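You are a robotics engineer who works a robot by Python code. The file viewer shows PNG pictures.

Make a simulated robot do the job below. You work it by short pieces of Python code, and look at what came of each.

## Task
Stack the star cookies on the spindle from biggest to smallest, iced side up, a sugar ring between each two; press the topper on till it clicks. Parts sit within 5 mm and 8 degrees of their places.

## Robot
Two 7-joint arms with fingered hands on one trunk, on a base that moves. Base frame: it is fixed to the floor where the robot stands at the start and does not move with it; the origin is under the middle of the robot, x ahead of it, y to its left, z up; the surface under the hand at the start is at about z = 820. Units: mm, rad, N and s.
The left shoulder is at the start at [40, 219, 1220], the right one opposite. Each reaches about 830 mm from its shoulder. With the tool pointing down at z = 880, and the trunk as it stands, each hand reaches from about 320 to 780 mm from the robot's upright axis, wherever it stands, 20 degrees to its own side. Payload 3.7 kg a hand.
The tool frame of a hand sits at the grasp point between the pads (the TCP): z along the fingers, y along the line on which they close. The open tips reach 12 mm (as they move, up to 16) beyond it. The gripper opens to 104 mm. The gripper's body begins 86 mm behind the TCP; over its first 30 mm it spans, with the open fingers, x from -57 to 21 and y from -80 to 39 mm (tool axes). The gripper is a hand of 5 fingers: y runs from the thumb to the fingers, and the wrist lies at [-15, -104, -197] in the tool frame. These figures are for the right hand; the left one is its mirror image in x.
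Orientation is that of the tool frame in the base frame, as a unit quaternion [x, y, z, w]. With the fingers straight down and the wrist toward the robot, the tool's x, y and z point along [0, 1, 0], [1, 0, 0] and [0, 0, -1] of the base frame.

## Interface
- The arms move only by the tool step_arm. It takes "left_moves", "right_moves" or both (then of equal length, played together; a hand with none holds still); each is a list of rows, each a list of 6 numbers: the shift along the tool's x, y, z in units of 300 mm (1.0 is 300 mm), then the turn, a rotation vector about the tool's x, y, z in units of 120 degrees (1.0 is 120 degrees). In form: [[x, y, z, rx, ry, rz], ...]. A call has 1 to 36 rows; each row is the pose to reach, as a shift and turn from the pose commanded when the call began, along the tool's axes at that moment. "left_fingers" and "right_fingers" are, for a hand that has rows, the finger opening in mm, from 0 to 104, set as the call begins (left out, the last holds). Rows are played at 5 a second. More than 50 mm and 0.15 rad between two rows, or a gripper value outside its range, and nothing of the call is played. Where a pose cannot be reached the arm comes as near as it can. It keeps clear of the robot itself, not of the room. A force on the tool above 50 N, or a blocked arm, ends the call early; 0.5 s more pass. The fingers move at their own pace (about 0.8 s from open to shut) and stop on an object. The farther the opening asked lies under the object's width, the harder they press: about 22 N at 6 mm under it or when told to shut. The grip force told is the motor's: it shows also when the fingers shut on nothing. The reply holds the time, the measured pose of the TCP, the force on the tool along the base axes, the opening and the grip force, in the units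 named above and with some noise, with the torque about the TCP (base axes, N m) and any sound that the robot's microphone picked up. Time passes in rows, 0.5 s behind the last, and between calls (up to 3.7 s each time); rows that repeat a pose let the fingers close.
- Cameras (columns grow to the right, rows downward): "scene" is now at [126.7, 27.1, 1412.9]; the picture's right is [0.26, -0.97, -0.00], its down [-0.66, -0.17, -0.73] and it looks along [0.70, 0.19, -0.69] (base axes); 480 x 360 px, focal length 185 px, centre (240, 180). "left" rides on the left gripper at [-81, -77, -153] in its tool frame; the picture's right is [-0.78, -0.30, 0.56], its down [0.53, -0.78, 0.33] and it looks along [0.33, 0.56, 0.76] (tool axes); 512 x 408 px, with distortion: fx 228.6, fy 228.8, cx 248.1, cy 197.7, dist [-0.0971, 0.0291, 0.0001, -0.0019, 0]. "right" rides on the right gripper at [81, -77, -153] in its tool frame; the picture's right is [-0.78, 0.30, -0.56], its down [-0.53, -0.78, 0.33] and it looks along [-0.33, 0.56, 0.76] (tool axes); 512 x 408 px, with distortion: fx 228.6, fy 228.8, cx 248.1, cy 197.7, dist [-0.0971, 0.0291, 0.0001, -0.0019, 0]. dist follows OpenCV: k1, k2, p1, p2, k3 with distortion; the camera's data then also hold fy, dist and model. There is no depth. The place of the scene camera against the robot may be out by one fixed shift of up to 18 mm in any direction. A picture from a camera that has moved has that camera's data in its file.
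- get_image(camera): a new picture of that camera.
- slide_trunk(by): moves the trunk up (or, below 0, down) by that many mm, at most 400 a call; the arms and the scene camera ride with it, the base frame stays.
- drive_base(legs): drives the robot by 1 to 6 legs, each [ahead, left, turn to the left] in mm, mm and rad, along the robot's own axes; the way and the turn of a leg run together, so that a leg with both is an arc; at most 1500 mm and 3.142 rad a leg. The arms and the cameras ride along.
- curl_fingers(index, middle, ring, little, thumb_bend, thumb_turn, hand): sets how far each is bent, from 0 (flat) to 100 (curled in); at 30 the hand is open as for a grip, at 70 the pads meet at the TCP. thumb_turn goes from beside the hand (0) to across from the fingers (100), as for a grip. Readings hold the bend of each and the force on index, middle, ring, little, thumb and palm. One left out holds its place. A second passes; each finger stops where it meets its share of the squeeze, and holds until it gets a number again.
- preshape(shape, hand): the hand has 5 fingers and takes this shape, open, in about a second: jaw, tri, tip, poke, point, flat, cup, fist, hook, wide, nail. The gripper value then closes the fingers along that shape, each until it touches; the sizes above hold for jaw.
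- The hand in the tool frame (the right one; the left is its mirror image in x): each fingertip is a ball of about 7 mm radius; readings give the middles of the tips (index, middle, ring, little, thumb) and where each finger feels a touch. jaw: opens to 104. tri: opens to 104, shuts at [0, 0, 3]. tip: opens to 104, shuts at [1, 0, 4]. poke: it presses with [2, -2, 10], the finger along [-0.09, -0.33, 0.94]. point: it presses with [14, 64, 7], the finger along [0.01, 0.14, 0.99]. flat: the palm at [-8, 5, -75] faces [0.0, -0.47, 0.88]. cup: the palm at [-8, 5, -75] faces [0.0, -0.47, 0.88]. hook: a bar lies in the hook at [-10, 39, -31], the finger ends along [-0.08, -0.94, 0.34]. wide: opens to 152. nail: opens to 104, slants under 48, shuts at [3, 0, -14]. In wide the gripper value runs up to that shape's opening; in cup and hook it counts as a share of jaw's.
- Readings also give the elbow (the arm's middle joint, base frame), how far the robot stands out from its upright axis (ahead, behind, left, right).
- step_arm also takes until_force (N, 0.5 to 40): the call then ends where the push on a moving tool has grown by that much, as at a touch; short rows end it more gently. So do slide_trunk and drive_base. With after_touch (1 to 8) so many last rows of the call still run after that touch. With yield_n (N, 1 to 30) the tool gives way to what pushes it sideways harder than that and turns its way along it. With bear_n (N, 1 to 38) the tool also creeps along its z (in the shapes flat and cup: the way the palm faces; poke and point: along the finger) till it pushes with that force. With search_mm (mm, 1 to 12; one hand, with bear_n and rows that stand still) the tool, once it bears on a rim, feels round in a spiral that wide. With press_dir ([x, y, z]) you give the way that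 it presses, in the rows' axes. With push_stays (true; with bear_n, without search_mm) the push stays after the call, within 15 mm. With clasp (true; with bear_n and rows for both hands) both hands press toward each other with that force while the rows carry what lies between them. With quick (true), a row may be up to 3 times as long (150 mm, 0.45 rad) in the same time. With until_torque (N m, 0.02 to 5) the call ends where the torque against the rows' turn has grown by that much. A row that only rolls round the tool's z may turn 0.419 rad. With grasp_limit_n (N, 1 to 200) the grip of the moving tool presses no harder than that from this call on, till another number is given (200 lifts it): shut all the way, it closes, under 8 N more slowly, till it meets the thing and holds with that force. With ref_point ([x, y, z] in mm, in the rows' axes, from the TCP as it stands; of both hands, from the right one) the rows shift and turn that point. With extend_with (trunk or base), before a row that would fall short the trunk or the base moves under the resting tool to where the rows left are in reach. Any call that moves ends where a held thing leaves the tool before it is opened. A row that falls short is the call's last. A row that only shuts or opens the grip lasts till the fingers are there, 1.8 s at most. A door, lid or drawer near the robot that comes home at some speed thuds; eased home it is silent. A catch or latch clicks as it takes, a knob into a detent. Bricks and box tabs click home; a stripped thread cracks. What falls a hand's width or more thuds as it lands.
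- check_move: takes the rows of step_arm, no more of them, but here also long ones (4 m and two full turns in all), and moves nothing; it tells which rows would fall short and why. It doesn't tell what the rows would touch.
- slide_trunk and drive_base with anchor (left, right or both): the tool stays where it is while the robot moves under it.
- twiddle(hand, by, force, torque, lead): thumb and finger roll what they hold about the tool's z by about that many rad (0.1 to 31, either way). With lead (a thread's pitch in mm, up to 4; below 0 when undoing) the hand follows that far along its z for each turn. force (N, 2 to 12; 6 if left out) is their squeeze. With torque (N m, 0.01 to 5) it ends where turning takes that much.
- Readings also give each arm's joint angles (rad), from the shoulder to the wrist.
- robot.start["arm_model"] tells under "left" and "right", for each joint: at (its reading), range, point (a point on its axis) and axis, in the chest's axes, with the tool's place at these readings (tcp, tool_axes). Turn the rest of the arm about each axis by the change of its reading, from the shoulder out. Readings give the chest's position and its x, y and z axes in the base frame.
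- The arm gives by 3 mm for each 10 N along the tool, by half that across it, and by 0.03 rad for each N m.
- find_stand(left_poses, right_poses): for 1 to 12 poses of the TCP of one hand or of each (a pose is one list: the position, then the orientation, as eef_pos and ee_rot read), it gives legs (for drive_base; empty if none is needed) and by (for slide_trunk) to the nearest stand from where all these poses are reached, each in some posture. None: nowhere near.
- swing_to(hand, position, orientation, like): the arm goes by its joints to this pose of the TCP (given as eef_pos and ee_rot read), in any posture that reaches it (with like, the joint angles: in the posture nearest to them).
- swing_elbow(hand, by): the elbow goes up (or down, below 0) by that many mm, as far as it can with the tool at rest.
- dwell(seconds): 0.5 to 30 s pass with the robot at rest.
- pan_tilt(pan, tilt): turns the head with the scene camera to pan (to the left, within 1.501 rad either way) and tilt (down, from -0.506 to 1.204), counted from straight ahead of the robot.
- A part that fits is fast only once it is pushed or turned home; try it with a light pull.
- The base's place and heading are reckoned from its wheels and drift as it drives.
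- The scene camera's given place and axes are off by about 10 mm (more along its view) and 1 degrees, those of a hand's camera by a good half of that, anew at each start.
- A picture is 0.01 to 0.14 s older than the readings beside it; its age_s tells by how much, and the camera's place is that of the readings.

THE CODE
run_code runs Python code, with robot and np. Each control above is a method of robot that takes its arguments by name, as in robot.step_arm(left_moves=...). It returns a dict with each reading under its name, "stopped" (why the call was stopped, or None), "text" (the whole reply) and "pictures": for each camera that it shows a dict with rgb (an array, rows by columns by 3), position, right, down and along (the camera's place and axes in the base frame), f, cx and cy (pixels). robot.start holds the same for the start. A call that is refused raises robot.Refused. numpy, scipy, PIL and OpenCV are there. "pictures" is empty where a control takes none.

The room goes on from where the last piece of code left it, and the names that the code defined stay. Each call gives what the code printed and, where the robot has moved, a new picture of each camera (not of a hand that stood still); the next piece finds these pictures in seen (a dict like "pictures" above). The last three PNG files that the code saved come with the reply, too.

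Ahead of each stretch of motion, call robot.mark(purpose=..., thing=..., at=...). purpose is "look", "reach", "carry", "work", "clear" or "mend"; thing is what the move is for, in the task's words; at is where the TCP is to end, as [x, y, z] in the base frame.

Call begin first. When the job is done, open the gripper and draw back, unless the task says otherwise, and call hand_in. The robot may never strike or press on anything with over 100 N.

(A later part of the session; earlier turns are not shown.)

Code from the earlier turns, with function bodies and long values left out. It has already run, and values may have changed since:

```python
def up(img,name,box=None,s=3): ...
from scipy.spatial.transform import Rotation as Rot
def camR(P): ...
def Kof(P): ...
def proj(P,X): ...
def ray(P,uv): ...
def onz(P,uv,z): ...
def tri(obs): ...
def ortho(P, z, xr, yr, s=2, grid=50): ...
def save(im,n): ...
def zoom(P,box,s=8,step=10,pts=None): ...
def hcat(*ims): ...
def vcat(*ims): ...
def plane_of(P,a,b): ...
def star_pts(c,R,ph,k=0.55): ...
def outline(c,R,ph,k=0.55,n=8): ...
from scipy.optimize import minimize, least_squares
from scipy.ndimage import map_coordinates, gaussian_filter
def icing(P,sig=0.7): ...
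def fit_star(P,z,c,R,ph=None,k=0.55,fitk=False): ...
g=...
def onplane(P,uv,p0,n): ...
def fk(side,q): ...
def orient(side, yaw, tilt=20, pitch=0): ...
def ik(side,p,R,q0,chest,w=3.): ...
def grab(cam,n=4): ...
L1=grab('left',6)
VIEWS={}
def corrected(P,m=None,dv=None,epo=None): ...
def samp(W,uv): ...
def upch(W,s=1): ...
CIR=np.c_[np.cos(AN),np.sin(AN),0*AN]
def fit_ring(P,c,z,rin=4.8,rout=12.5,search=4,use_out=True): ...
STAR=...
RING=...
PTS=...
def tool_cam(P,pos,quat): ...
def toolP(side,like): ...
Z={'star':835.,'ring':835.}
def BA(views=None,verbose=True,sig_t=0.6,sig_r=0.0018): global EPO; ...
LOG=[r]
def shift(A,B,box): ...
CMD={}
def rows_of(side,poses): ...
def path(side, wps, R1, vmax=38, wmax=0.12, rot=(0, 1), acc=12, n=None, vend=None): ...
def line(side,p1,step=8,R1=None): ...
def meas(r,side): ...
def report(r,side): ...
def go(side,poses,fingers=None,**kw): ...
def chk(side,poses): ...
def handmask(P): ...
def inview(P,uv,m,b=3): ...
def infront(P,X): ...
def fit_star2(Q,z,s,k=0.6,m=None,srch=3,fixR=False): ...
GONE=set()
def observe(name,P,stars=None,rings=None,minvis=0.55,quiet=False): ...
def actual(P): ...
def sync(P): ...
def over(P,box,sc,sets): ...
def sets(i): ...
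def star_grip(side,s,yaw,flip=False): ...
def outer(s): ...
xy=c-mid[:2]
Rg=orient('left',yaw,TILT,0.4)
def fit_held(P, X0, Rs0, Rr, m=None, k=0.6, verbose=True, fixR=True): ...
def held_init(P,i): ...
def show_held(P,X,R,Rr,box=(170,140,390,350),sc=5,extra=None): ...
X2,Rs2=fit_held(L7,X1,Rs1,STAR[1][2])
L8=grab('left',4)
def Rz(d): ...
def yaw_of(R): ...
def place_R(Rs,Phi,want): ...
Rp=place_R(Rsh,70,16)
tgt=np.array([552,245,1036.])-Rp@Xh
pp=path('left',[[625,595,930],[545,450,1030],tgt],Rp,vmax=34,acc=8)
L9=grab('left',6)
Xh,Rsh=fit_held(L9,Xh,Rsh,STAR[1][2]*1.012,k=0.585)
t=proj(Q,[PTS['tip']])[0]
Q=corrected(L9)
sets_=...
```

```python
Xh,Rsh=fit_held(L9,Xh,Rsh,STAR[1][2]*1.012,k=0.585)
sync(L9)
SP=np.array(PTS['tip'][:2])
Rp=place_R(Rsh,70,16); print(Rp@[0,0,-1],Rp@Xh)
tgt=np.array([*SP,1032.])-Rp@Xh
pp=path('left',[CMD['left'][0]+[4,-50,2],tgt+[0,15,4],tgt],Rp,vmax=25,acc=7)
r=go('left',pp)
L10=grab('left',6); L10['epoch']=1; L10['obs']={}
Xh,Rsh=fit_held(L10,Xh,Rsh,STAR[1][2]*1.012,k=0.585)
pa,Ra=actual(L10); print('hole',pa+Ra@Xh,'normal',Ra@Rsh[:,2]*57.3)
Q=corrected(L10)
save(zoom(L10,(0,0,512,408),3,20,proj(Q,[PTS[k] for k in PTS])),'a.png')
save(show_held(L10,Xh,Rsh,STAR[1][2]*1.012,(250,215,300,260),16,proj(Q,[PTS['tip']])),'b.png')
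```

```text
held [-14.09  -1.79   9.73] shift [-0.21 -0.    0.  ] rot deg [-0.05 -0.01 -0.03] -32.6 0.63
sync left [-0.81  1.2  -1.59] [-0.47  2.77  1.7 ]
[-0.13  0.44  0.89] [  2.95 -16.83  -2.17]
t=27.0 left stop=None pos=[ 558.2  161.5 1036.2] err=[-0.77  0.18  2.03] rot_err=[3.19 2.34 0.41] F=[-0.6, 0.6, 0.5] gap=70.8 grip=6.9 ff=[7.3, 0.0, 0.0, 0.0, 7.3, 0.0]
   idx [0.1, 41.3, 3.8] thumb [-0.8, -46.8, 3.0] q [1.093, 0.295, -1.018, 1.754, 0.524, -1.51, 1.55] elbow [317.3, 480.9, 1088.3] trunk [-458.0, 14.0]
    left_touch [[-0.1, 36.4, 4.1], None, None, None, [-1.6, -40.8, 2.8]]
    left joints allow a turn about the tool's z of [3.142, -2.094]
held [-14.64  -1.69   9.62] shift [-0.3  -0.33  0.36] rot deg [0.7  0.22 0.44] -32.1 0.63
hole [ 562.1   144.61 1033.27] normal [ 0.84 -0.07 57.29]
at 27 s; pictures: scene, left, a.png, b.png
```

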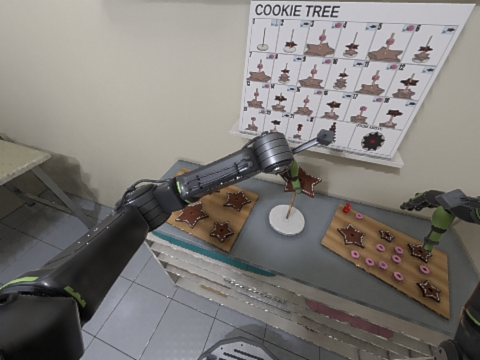

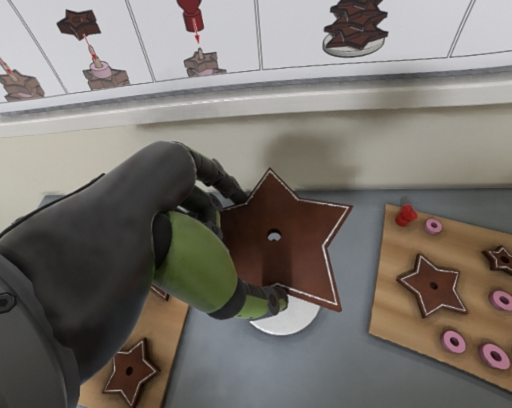

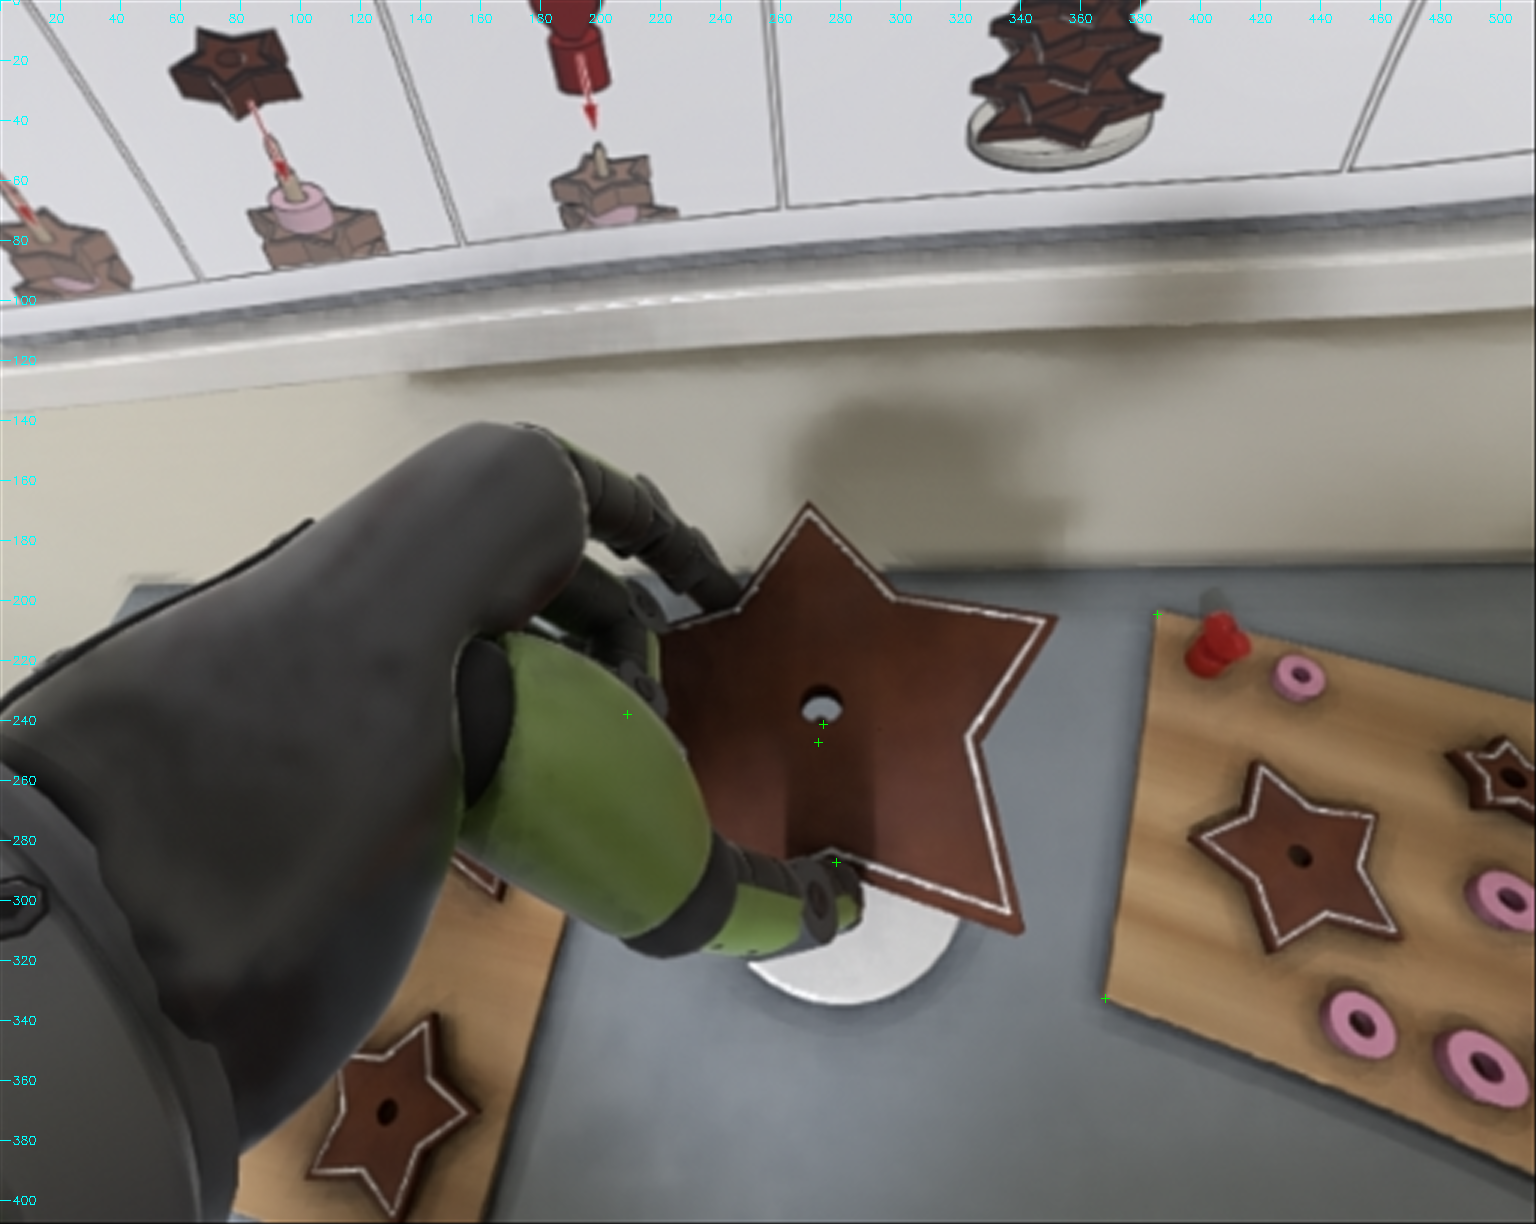

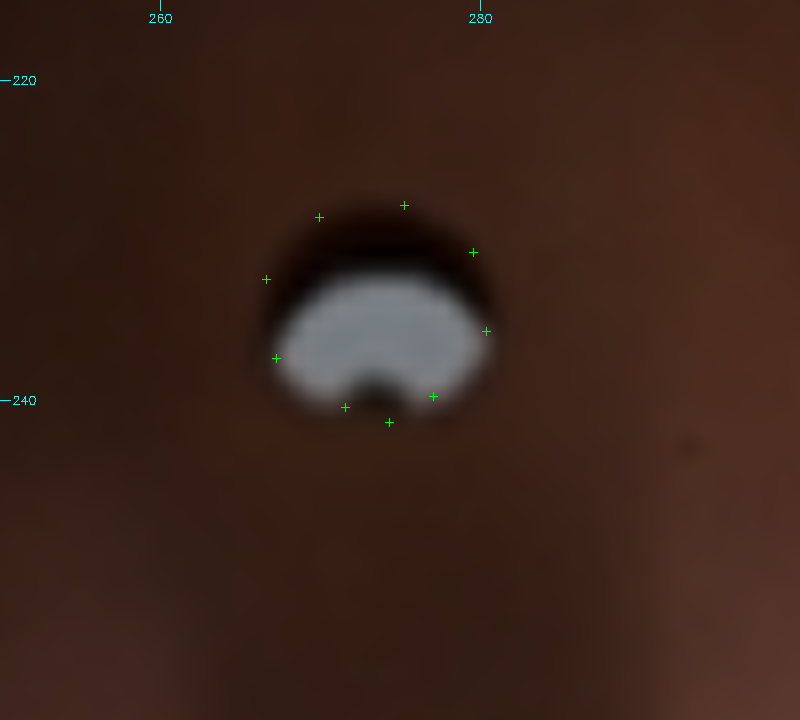

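```python
L10['obs'].update({('pt','tip'):np.array([[273.6,240.3]]),('pt','bR2'):np.array([[385.6,203.6]]),('pt','bR1'):np.array([[368.2,332.3]])})
for P in VIEWS.values(): P['obs'].pop(('pt','sh'),None)
observe('L10',L10,stars=[5,6],rings='abi'); BA(verbose=False)
SP=np.array(PTS['tip'][:2]); pa,Ra=sync(L10)
Xh,Rsh=fit_held(L10,Xh,Rsh,STAR[1][2]*1.012,k=0.585)
h=pa+Ra@(Xh-4*Rsh[:,2]); print('spindle',np.array(PTS['tip']),'hole mid',h,Z)
d=np.r_[SP-h[:2],0]; p=pa+d; Rc=CMD['left'][1]
pp=[(p+[0,0,-dz],Rc) for dz in (1,4,8,12,15,18,21,24,27,31,36,42,48,52)]
r=go('left',pp,until_force=3)
L11=grab('left',6); L11['epoch']=1; L11['obs']={}
Xh,Rsh=fit_held(L11,Xh,Rsh,STAR[1][2]*1.012,k=0.585)
pa,Ra=actual(L11); print('hole',pa+Ra@Xh,'normal',Ra@Rsh[:,2]*57.3)
Q=corrected(L11)
save(show_held(L11,Xh,Rsh,STAR[1][2]*1.012,(240,180,310,260),12,proj(Q,[PTS['tip']])),'b.png')
```

```text
L10 star 5 [ 0.33 -0.45  0.2  -0.24] -33.1 1.0
L10 star 6 [ 1.6  -0.19  0.1  -0.16] -26.6 0.89
L10 ring a [ 0.06 -0.42] -157.7
L10 ring i [ 0.75 -1.42] -100.9
sync left [-0.5   0.42  0.76] [1.99 2.84 2.71]
held [-14.69  -1.75   9.66] shift [-0.08  0.01 -0.01] rot deg [ 0.01 -0.04  0.1 ] -32.1 0.63
spindle [ 562.22  144.65 1018.84] hole mid [ 561.58  144.47 1029.07] {'star': np.float64(837.0573530816396), 'ring': np.float64(836.391198149931)}
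t=30.3 left stop=None pos=[559.2 160.  983.3] err=[ 0.09 -1.91  0.37] rot_err=[3.19 2.34 0.41] F=[-0.3, -0.3, -0.7] gap=71.3 grip=6.9 ff=[7.2, 0.1, 0.0, 0.1, 7.2, 0.0]
   idx [0.1, 41.3, 3.8] thumb [-0.8, -46.8, 3.0] q [0.995, 0.305, -1.058, 1.723, 0.438, -1.407, 1.559] elbow [305.0, 484.6, 1062.0] trunk [-458.0, 14.0]
    left_touch [[-0.1, 36.3, 4.3], None, None, None, [0.4, -40.9, 3.0]]
    left joints allow a turn about the tool's z of [1.047, -2.269]
held [-14.28  -2.06  10.01] shift [-0.02  0.36 -0.5 ] rot deg [ 0.19 -1.18 -0.33] -31.8 0.63
hole [562.78 143.84 980.8 ] normal [ 0.59 -1.3  57.28]
at 30 s; pictures: scene, left, b.png
```

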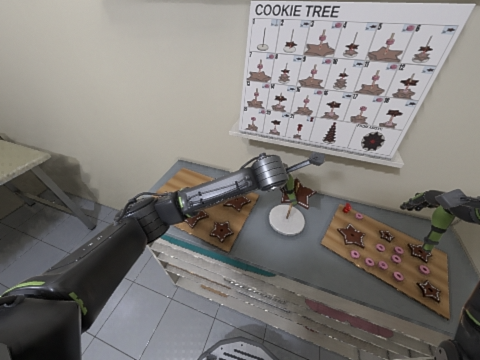

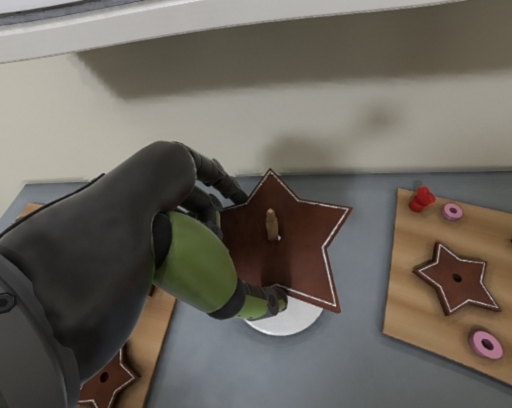

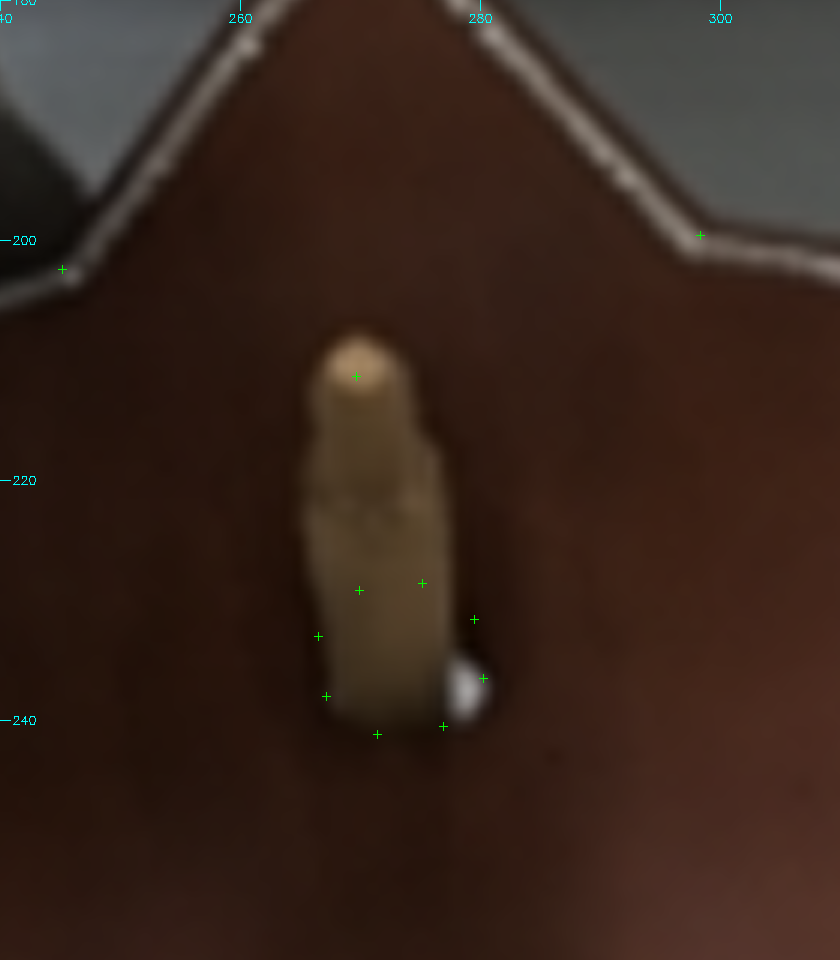

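```python
Rc=CMD['left'][1]; p=CMD['left'][0]+[-0.2,0.8,0]; ztop=980.6
def down_rows(total,first=(2,6),last=(10,7,4.5,3,2,1,0),step=12):
    a=list(first); e=[total-x for x in last]
    n=max(1,int(np.ceil((e[0]-a[-1])/step))); return a+list(np.linspace(a[-1],e[0],n+1)[1:-1])+e
pp=[(p+[0,0,-dz],Rc) for dz in down_rows(ztop-841.5)]
r=go('left',pp,until_force=2.5)
L12=grab('left',6); L12['epoch']=1; L12['obs']={}
Xh,Rsh=fit_held(L12,Xh,Rsh,STAR[1][2]*1.012,k=0.585)
pa,Ra=actual(L12); print('hole',pa+Ra@Xh,'normal',Ra@Rsh[:,2]*57.3)
Q=corrected(L12)
save(zoom(L12,(100,0,420,360),4,20,proj(Q,[PTS['tip']])),'b.png')
```

```text
t=37.1 left stop=stopped in row 18 (left hand): the force on the tool changed by as much as was asked; the commanded pose now lies on the row's line, as far along as the tool got pos=[558.6 162.8 848.7] err=[-0.31  0.09  4.87] rot_err=[3.19 2.34 0.41] F=[-0.5, -0.3, 0.2] gap=71.6 grip=7.0 ff=[7.4, 0.1, 0.0, 0.0, 7.8, 0.0]
   idx [0.1, 41.3, 3.8] thumb [-0.8, -46.8, 3.0] q [0.798, 0.3, -1.159, 1.529, 0.241, -1.1, 1.613] elbow [269.0, 480.3, 1010.5] trunk [-457.0, 14.0]
    left_touch [[-0.8, 35.9, 3.8], None, None, None, [0.4, -41.9, 4.2]]
    left joints allow a turn about the tool's z of [2.443, -1.92]
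    stopped in row 18 (left hand) the force on the tool changed by as much as was asked; the commanded pose now lies on the row's line, as far along as the tool got
STOPPED time: 37.1
left_eef_pos: [558.6, 162.8, 848.7]
left_ee_rot: [0.586, 0.776, -0.14, 0.189]
left_contact_force: [-0.5, -0.3, 0.2]
left_ft_torque: [-0.01, 0.05, 0.0]
left_finger_gap: 71.6
left_grip_force: 7.0
left_shape: tip
left_bend: [44.0, 100.0, 100.0, 100.0, 40.0, 99.0]
left_finger forces: [7.4, 0.1, 0.0, 0.0, 7.8, 0.0]
left_fingertips: [[0.1, 41.3, 3.8], [8.4, -1.4, -58.8], [24.1, -4.0, -64.7], 
held [-14.64  -2.13   9.09] shift [0.06 0.13 0.98] rot deg [-0.04  1.55 -0.1 ] -30.6 0.64
hole [563.21 145.54 845.78] normal [ 1.07  0.19 57.29]
at 37 s; pictures: scene, left, b.png
```

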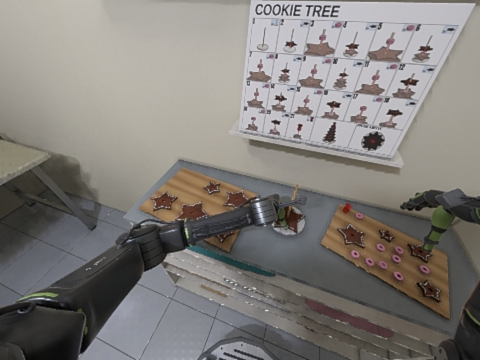

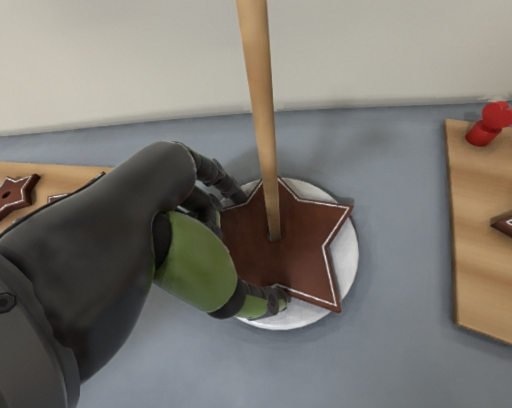

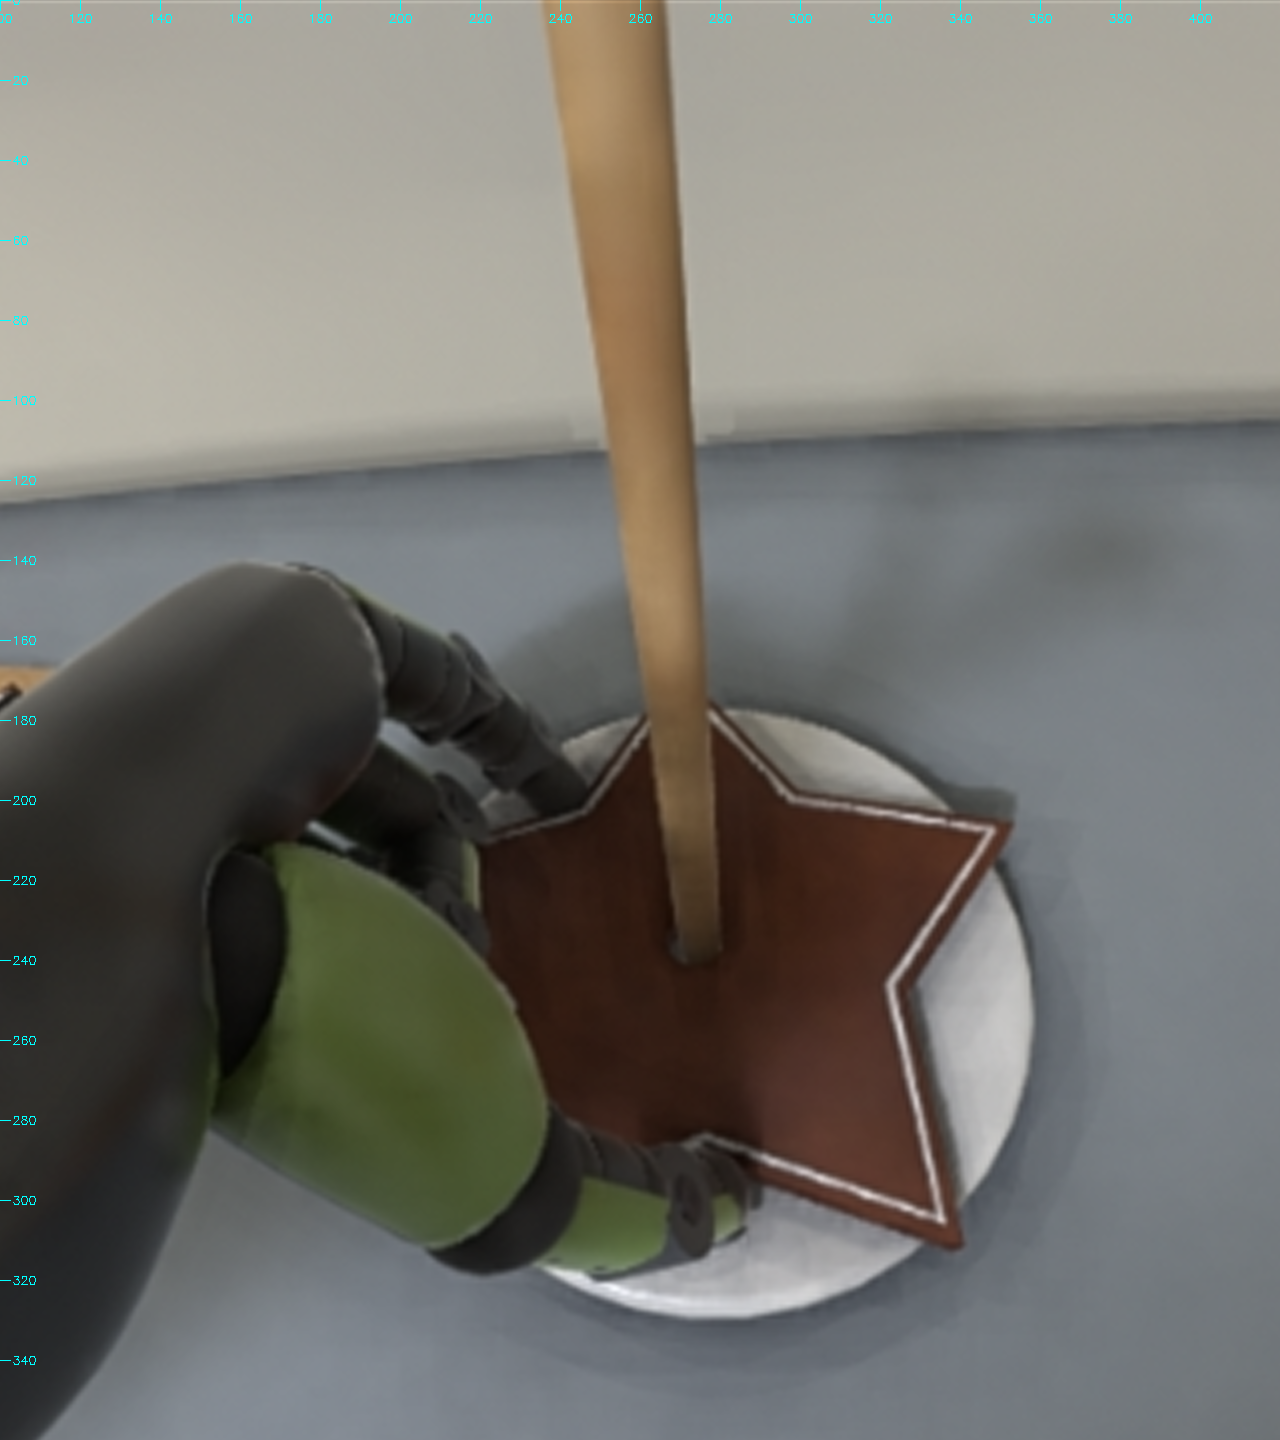

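```python
observe('L12',L12,stars=[],rings=[]); VIEWS.pop('L12')
sync(L12)
MID={'left':np.array([-0.4,-2.0,3.8]),'right':np.array([0.4,-2.0,3.8])}
def star_grip(side,s,yaw,flip=False):
    rn=0.6*s[2]+9.5; sg=(1 if side=='left' else -1)*(-1 if flip else 1); a=np.radians(yaw+90*sg)
    return np.array(s[:2])+rn*np.cos(np.radians(72))*np.array([np.cos(a),np.sin(a)]), 2*(rn+1.4)*np.sin(np.radians(72))-14
def star_yaw(side,s,want,flip=False):
    y=s[3]+(-54 if side=='left' else 54)+(36 if flip else 0)
    return want+((y-want+36)%72-36)
def star_pose(side,i,want,tilt,flip=False):
    s=STAR[i]; y=star_yaw(side,s,want,flip); c,g=star_grip(side,s,y,flip); R=orient(side,y,tilt,0.4)
    return c-(R@MID[side])[:2],R,g
from matplotlib.path import Path as MP
def seg_d(p,a,b):
    t=np.clip((p-a)@(b-a)/((b-a)@(b-a)),0,1); return np.linalg.norm(p-a-t*(b-a))
def clearance(pts,skip):
    d=99
    for p in pts:
        for k,c in RING.items():
            if ('ring',k) not in skip: d=min(d,np.linalg.norm(p-c)-12.3-8)
        for i,s in STAR.items():
            if ('star',i) not in skip:
                V=outer(s); d=min(d,min(seg_d(p,V[j],V[(j+1)%10]) for j in range(10))-8)
        d=min(d,np.linalg.norm(p-[655,-77])-10-8)
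    return d
xy,Rg,g=star_pose('left',2,6,20); print(xy,yaw_of(Rg),g)
p,Rc=CMD['left']
robot.mark(purpose='clear',thing='biggest star cookie',at=[*xy,868])
out=Rz(16)@np.array([0,1.,0])
pp0=[(p,Rc),(p+[0,0,1],Rc)]
CMD['left']=(p+[0,0,1],Rc)
pp=path('left',[p+[0,0,22],p+[0,0,36]+25*out,p+[-20,0,55]+130*out,[xy[0],xy[1]-40,895],[*xy,868]],Rg,rot=(0.15,1),acc=10)
CMD['left']=(p,Rc)
print(np.array([q for q,_ in pp]))
r=go('left',pp0+pp,fingers=g+9)
L13=grab('left',4)
for k in RING:
    print(k,np.round(RING[k],1),[ (y,round(clearance([np.array(RING[k])+s*25*np.array([np.cos(np.radians(y)),np.sin(np.radians(y))]) for s in (1,-1)],GONE|{('ring',k)}))) for y in (-50,-40,-30,-20,-10,0,10)])
```

```text
sync left [ 1.91 -0.16 -1.56] [0.8  1.33 1.23]
Traceback (most recent call last):
  File "code32", line 14, in <module>
    from matplotlib.path import Path as MP
ModuleNotFoundError: No module named 'matplotlib'
at 37 s; pictures: none, as the robot has not moved
```

```python
def seg_d(p,a,b):
    t=np.clip((p-a)@(b-a)/((b-a)@(b-a)),0,1); return np.linalg.norm(p-a-t*(b-a))
def clearance(pts,skip):
    d=99
    for p in pts:
        for k,c in RING.items():
            if ('ring',k) not in skip: d=min(d,np.linalg.norm(p-c)-12.3-8)
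        for i,s in STAR.items():
            if ('star',i) not in skip:
                V=outer(s); d=min(d,min(seg_d(p,V[j],V[(j+1)%10]) for j in range(10))-8)
        d=min(d,np.linalg.norm(p-[655,-77])-10-8)
    return d
def ring_clear(k,y,skip=set()):
    return clearance([np.array(RING[k])+s*25*np.array([np.cos(np.radians(y)),np.sin(np.radians(y))]) for s in (1,-1)],GONE|skip|{('ring',k)})
xy,Rg,g=star_pose('left',2,6,20); print(xy,yaw_of(Rg),g)
p,Rc=CMD['left']
robot.mark(purpose='clear',thing='biggest star cookie',at=[*xy,868])
out=Rz(16)@np.array([0,1.,0])
pp0=[(p,Rc),(p+[0,0,1],Rc)]
CMD['left']=(p+[0,0,1],Rc)
pp=path('left',[p+[0,0,22],p+[0,0,36]+25*out,p+[-20,0,55]+130*out,[xy[0],xy[1]-40,895],[*xy,868]],Rg,rot=(0.15,1),acc=10)
CMD['left']=(p,Rc)
print(np.array([q for q,_ in pp]))
r=go('left',pp0+pp,fingers=84)
L13=grab('left',4)
for k in RING:
    print(k,np.round(RING[k],1),[ (y,round(ring_clear(k,y))) for y in (-50,-40,-30,-20,-10,0,10)])
```

```text
[496.07 508.44] 5.964866714088345 73.35195907005131
[[560.49 162.72 851.48]
 [560.35 163.21 856.62]
 [559.74 165.35 864.92]
 [557.49 173.19 875.2 ]
 [551.33 189.53 881.88]
 [541.55 211.17 887.36]
 [529.04 237.38 892.69]
 [517.04 268.5  896.93]
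 [508.52 303.73 899.1 ]
 [503.2  340.6  899.5 ]
 [500.43 376.82 898.62]
 [498.9  410.37 896.39]
 [497.72 439.6  892.45]
 [496.9  463.39 887.25]
 [496.42 481.28 881.59]
 [496.19 493.55 876.42]
 [496.1  501.21 872.46]
 [496.07 505.64 869.82]
 [496.07 508.44 868.  ]]
t=42.9 left stop=None pos=[497.2 507.5 870.3] err=[ 1.13 -0.94  2.3 ] rot_err=[ 1.55 -2.88  2.53] F=[-0.3, -0.4, 0.3] gap=83.5 grip=0.0 ff=[0.0, 0.0, 0.0, 0.0, 0.0, 0.0]
   idx [-0.6, 49.9, 4.2] thumb [0.5, -50.7, 2.7] q [0.684, 1.234, -1.049, 1.78, 0.991, -0.604, 0.894] elbow [125.7, 698.7, 1130.7] trunk [-457.0, 14.0]
    left joints allow a turn about the tool's z of [0.175, -2.793]
a [477.2 -75.7] [(-50, 10), (-40, 8), (-30, 7), (-20, 7), (-10, 7), (0, 5), (10, 3)]
b [ 462.  -114.6] [(-50, 4), (-40, 9), (-30, 13), (-20, 17), (-10, 16), (0, 14), (10, 14)]
c [ 462.  -152.5] [(-50, 4), (-40, 9), (-30, 13), (-20, 16), (-10, 15), (0, 14), (10, 10)]
d [ 437.3 -186.9] [(-50, 20), (-40, 16), (-30, 13), (-20, 12), (-10, 11), (0, 12), (10, 10)]
e [ 522.1 -161.7] [(-50, 16), (-40, 14), (-30, 12), (-20, 11), (-10, 11), (0, 13), (10, 13)]
f [ 492.7 -198.9] [(-50, -2), (-40, -5), (-30, -6), (-20, -6), (-10, -3), (0, 1), (10, 5)]
g [ 526.8 -217.7] [(-50, -2), (-40, -5), (-30, -6), (-20, -6), (-10, -3), (0, 1), (10, 4)]
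h [ 477.8 -270.4] [(-50, 3), (-40, 0), (-30, 0), (-20, 0), (-10, -1), (0, 1), (10, 4)]
i [ 639.5 -119.9] [(-50, 22), (-40, 26), (-30, 29), (-20, 31), (-10, 30), (0, 26), (10, 22)]
at 43 s; pictures: scene, left
```

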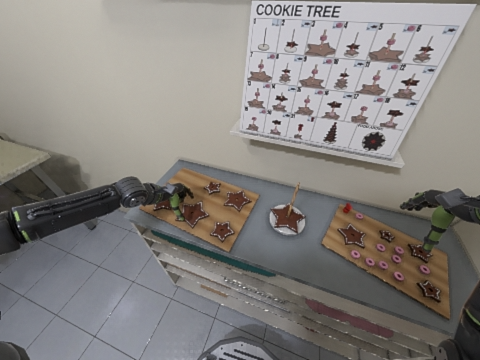

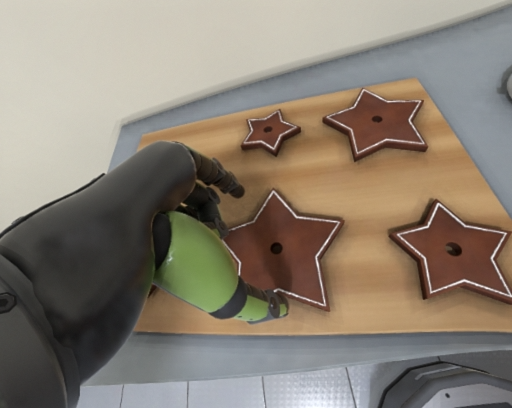

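```python
RT=25
def ring_pose(k,yaw):
    R=orient('right',yaw,RT,0.4); return np.array(RING[k])-(R@MID['right'])[:2],R
xy,Rg=ring_pose('b',-25)
robot.mark(purpose='reach',thing='sugar ring',at=[*xy,839])
r=robot.preshape(shape='tip',hand='right'); LOG.append(r)
pp=path('right',[[470,-128,960],[*xy,900],[*xy,866]],Rg)
r=go('right',pp,fingers=36)
R3=grab('right',4); observe('R3',R3); BA(); sync(R3)
print(RING['b'],r['right_fingertips'])
save(zoom(R3,(60,100,400,400),4,20,proj(corrected(toolP('right',R3)),r['right_fingertips'])),'a.png')
```

```text
t=46.3 right stop=None pos=[ 462.  -117.2  864.3] err=[-0.93  0.06 -1.7 ] rot_err=[-1.92  2.47 -2.88] F=[-0.2, 0.1, -0.1] gap=35.3 grip=0.0 ff=[0.0, 0.1, 0.0, 0.1, 0.0, 0.0]
   idx [0.2, 24.8, 4.5] thumb [-0.4, -26.0, 3.6] q [0.026, 0.206, 0.3, 2.005, 0.412, -1.34, 0.407] elbow [66.1, -103.7, 910.3] trunk [-457.0, 14.0]
    right joints allow a turn about the tool's z of [1.571, -3.665]
R3 star 5 [-0.08 -0.7  -0.   -0.39] -37.4 1.0
R3 ring a [ 0.26 -0.19] -122.1
R3 ring b [-0.02 -0.19] -77.0
R3 ring i [-0.01 -1.42] -77.4
chi2/n 0.1860345408448634 Z [837.02 836.46] [0.62 0.67] epo [ 0.21 -0.98  0.41]
left [-3.34  2.48 11.75 -1.13  0.53 -1.48] [0.63 0.58 0.85 0.47 0.45 0.46]
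right [-0.3   0.29  2.31 -0.14 -0.42  0.66] [0.76 0.68 0.97 0.68 0.72 0.57]
scene [-10.08  -4.22  12.17  -4.21   6.51  -0.24] [1.54 1.88 1.1  0.85 0.64 0.52]
S0 [ 0.05  0.04  0.15 -0.09  0.1  -0.02] rms 0.2
L0 [-0.28  0.03 -0.14 -0.16  0.37  0.15] rms 0.18
R0 [ 0.25 -0.1   0.29  0.13 -0.08 -0.28] rms 0.1
S1 [-0.02 -0.01 -0.16 -0.03 -0.04 -0.08] rms 0.21
L1 [-0.11 -0.03 -0.34 -0.35 -0.22 -0.06] rms 0.21
R1 [-0.   -0.01 -0.42 -0.11 -0.19 -0.38] rms 0.13
L3 [ 0.24 -0.14 -0.25  0.08  0.06 -0.13] rms 0.06
L4 [-0.36  0.49  0.28  0.09  0.05 -0.11] rms 0.05
L5 [ 0.26  0.34 -0.03  0.16 -0.   -0.05] rms 0.04
L9 [ 0.66 -0.72  0.2  -0.33 -0.36 -0.11] rms 0.19
L10 [-0.49 -0.13 -0.21  0.37  0.29  0.4 ] rms 0.11
R3 [-0.18  0.24  0.04  0.02 -0.02  0.7 ] rms 0.08
sync right [ 0.67  0.11 -0.68] [-1.12  3.12 -1.48]
[np.float64(461.61232056240425), np.float64(-114.80051037288248)] [[0.2, 24.8, 4.5], [-9.5, -4.0, -46.8], [-24.7, -7.0, -54.9], [-36.5, -7.6, -62.1], [-0.4, -26.0, 3.6]]
at 46 s; pictures: scene, right, a.png
```

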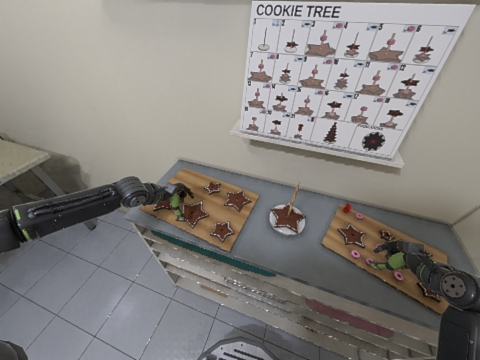

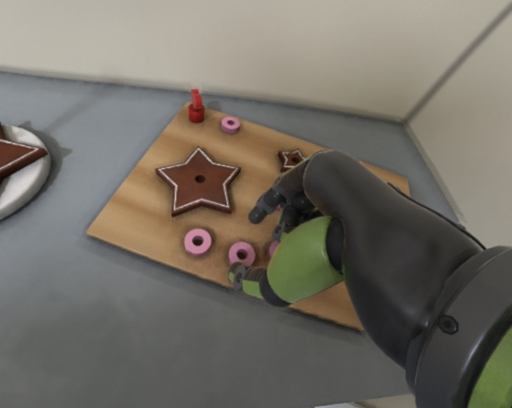

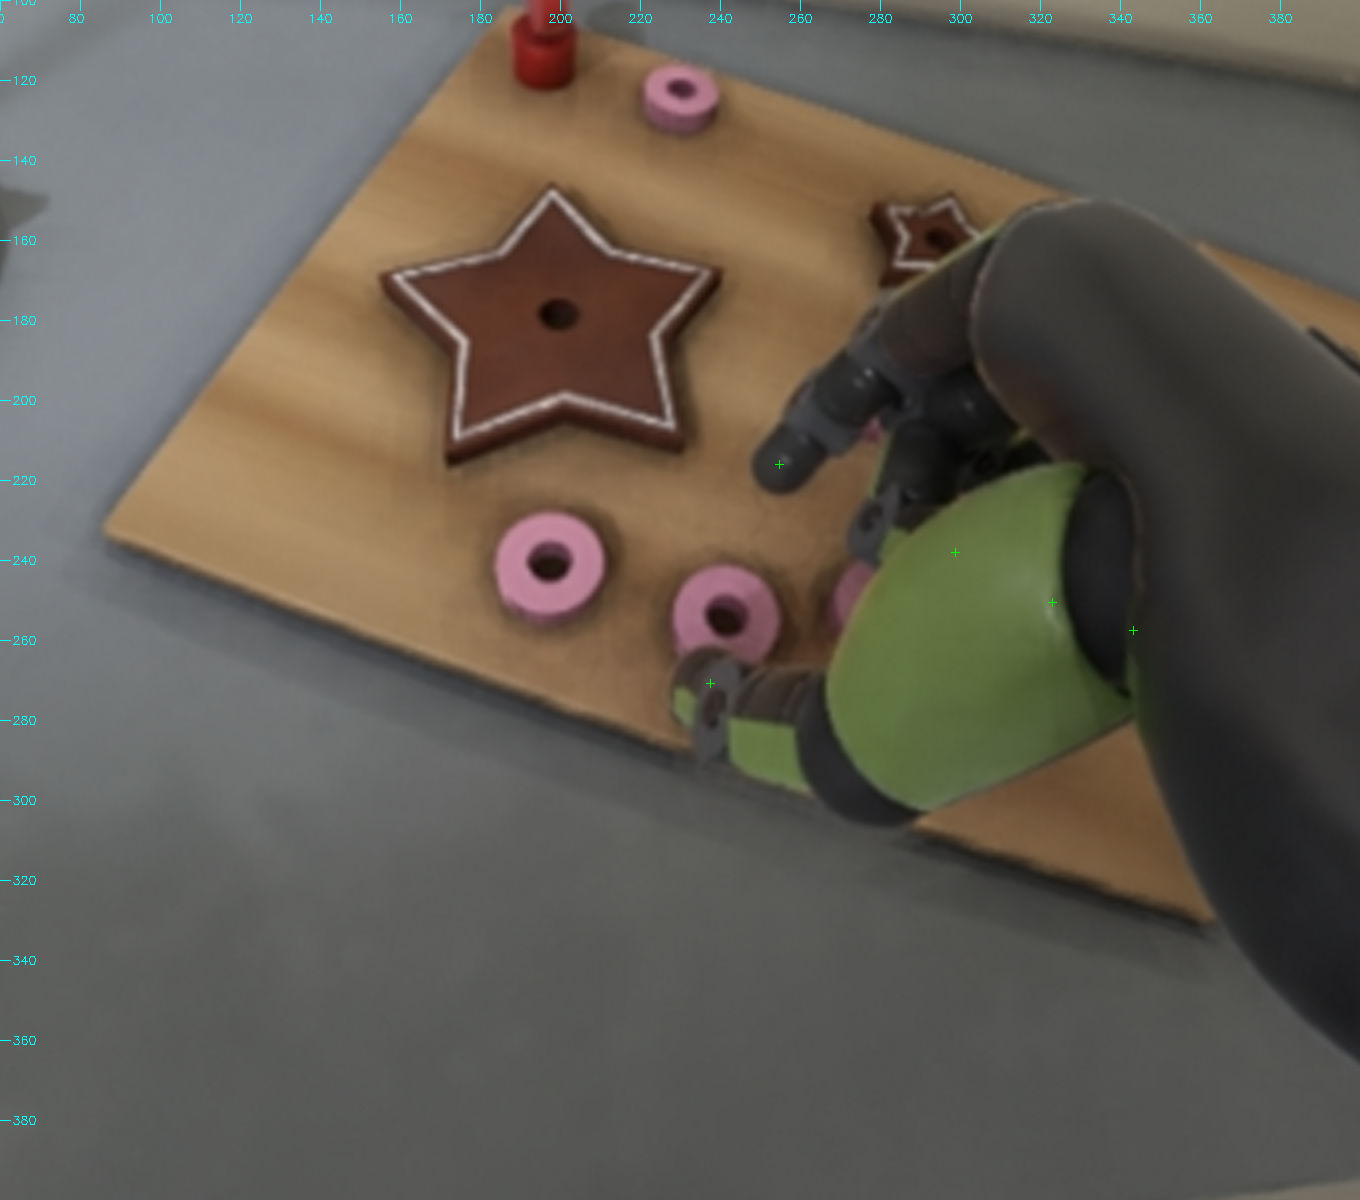

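```python
def ring_pose(k,yaw):
    R=orient('right',yaw,RT,0.4); return np.array(RING[k])-(R@np.array([0.0,-1.0,3.8]))[:2],R
xy,Rg=ring_pose('b',-25); print(xy,CMD['right'][0])
pp=[(np.array([*xy,z]),Rg) for z in [862,857,852,847,844,842,841,840,839,838,837,836,835]]
r=go('right',pp,until_force=2.5)
R4=grab('right',4); observe('R4',R4,stars=[5],rings='ai'); BA(verbose=False); sync(R4)
save(zoom(R4,(160,160,320,310),7,10,proj(corrected(toolP('right',R4)),r['right_fingertips'])),'a.png')
```

```text
[ 461.82 -116.67] [ 463.6  -117.16  865.32]
t=49.1 right stop=stopped in row 11 (right hand): the force on the tool changed by as much as was asked; the commanded pose now lies on the row's line, as far along as the tool got pos=[ 459.9 -116.8  841. ] err=[-1.92 -0.13  6.  ] rot_err=[-1.92  2.47 -2.88] F=[0.7, 0.5, 0.5] gap=35.8 grip=0.1 ff=[0.0, 0.0, 0.0, 0.0, 0.2, 0.0]
   idx [0.2, 24.8, 4.5] thumb [-0.4, -26.0, 3.6] q [-0.023, 0.246, 0.253, 1.962, 0.426, -1.241, 0.445] elbow [52.3, -114.1, 913.3] trunk [-457.0, 15.0]
    right joints allow a turn about the tool's z of [1.745, -3.491]
    stopped in row 11 (right hand) the force on the tool changed by as much as was asked; the commanded pose now lies on the row's line, as far along as the tool got
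STOPPED time: 49.1
left_eef_pos: [497.3, 507.3, 870.4]
left_ee_rot: [0.659, 0.732, -0.112, 0.132]
left_contact_force: [0.0, 0.1, 0.2]
left_ft_torque: [0.01, -0.01, -0.02]
left_finger_gap: 83.5
left_grip_force: 0.0
left_shape: tip
left_bend: [37.0, 93.0, 95.0, 96.0, 38.0, 98.0]
left_finger forces: [0.1, 0.0, 0.1, 0.0, 0.1, 0.0]
left_fingertips: [[-0.6, 49.9, 4.2], [8.9, -3.8, -47.8], [25.2, -7.0, -55.5], [
R4 star 5 [-0.8   0.36  0.07  0.29] -38.9 1.0
R4 ring a [-0.67 -0.04] -113.9
R4 ring i [-0.2   0.68] -73.1
sync right [ 1.86 -0.41 -0.04] [-0.37  4.28 -4.74]
at 49 s; pictures: scene, right, a.png
```

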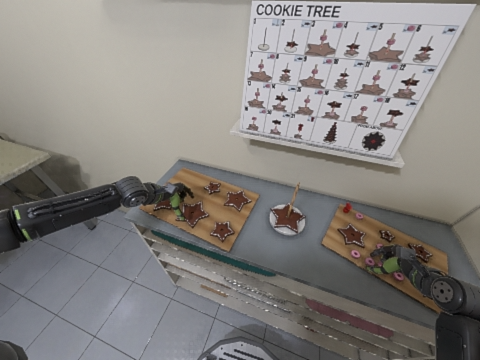

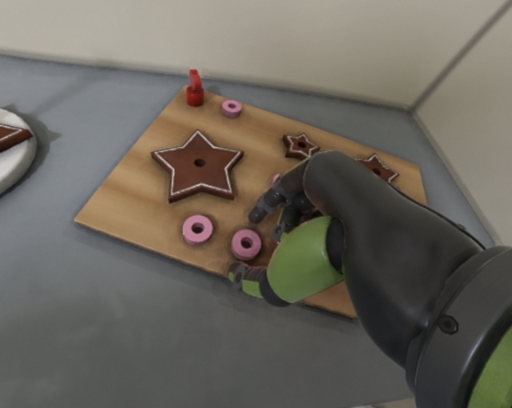

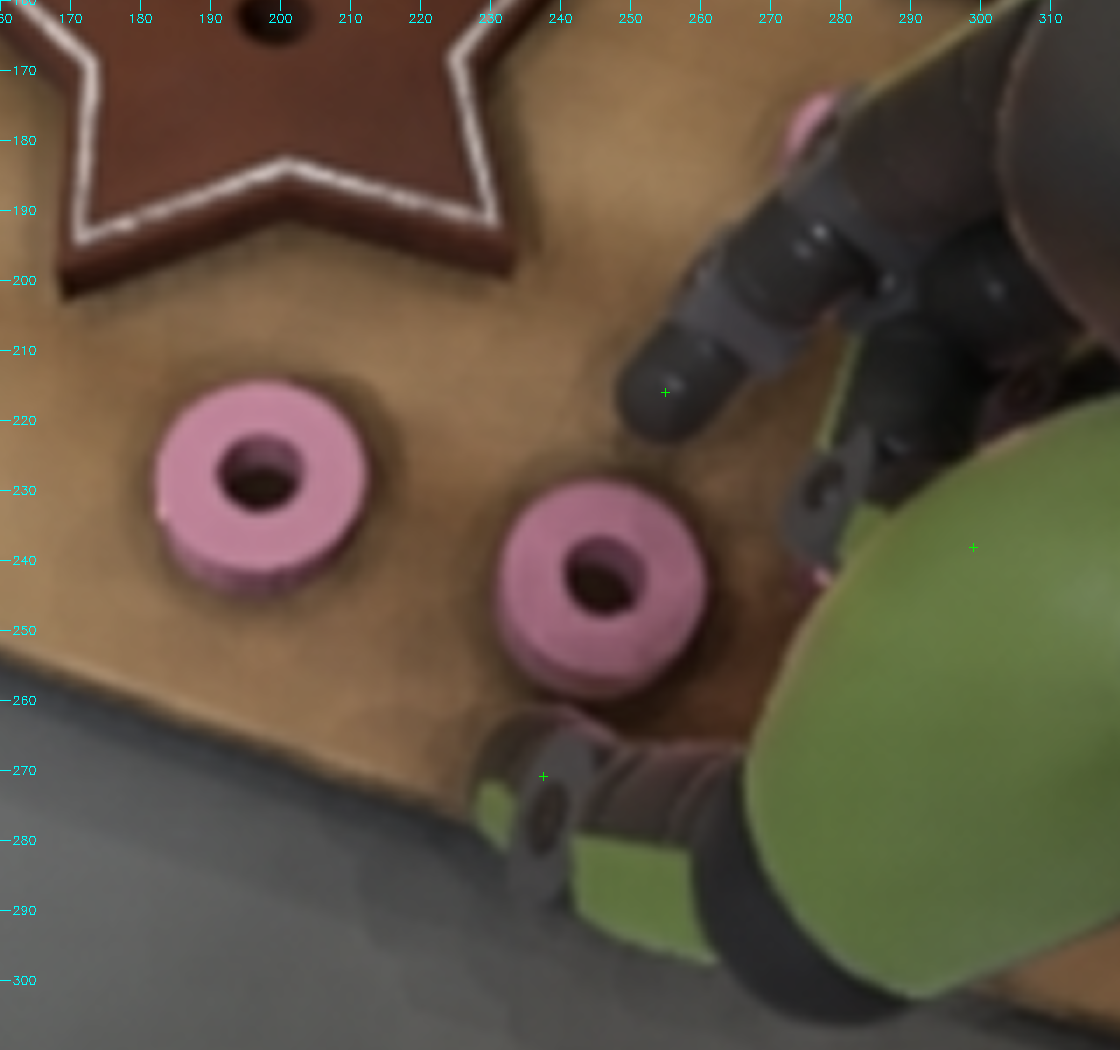

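```python
p=CMD['right'][0]+[0,0,-1.0]
r=go('right',[(p,Rg)]*3,fingers=0,grasp_limit_n=6)
R5=grab('right',4); R5['epoch']=1; print(actual(R5)[0])
def fit_held_ring(P,X0,n,verbose=True,m=None):
    T=corrected(toolP(P['cam'],P)); W=gaussian_filter(P['rgb'][...,2].astype(float),0.5); Wr=gaussian_filter(P['rgb'][...,0].astype(float),0.5)
    n=n/np.linalg.norm(n); e1=np.cross([0,1.,0],n); e1/=np.linalg.norm(e1); e2=np.cross(n,e1); C=np.outer(CIR[:,0],e1)+np.outer(CIR[:,1],e2)
    v=X0-T['position']; v-=n*(v@n); v/=np.linalg.norm(v); far=(C@v)>-0.25
    def sc(p):
        X=X0+p[0]*e1+p[1]*e2; g=lambda r:samp(W,proj(T,X+r*C))
        return -(np.mean(g(p[3]+.7)-g(p[3]-.7))+np.mean((g(p[2]-.7)-g(p[2]+.7))[far])*.6)
    g=np.arange(-4,4.1,1)
    p=min((np.array([a,b,12.3,5.0]) for a in g for b in g),key=sc)
    r=minimize(sc,p,method='Nelder-Mead',options=dict(xatol=.005,fatol=1e-4,initial_simplex=np.vstack([p,p+np.eye(4)*.4]))); p=r.x
    X=X0+p[0]*e1+p[1]*e2
    if verbose: print('ring held',X,'shift',p[:2],'r_out,r_in',p[2:],round(r.fun,1))
    return X,proj(T,np.vstack([X+p[2]*C[::4],X+p[3]*C[::6]]))
pa,Ra=actual(R5); nr=Ra.T@[0,0,1.]
Xr,pts=fit_held_ring(R5,Ra.T@(np.array([*RING['b'],Z['ring']])-pa),nr)
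save(zoom(R5,(210,200,290,290),12,10,pts),'a.png')
```

```text
t=50.8 right stop=None pos=[ 461.8 -116.3  840.9] err=[0.04 0.91 0.94] rot_err=[-1.92  2.47 -2.88] F=[-0.1, 0.5, 3.8] gap=20.0 grip=6.2 ff=[5.1, 0.1, 0.0, 0.1, 8.1, 0.1]
   idx [0.5, 16.7, 4.3] thumb [0.9, -17.1, 2.9] q [-0.024, 0.246, 0.253, 1.96, 0.426, -1.237, 0.445] elbow [53.6, -113.0, 911.5] trunk [-457.0, 15.0]
    left_mean force [-0.14, -0.29, -0.03]
    right_mean force [-0.74, 0.7, 2.91]
    right_touch [[0.3, 12.5, 2.9], None, None, None, [-0.9, -13.8, 6.7]]
    right joints allow a turn about the tool's z of [1.745, -3.491]
[ 461.53 -117.34  840.82]
ring held [-0.59  0.    4.51] shift [1.04 1.18] r_out,r_in [12.05  4.89] -50.7
at 51 s; pictures: scene, right, a.png
```

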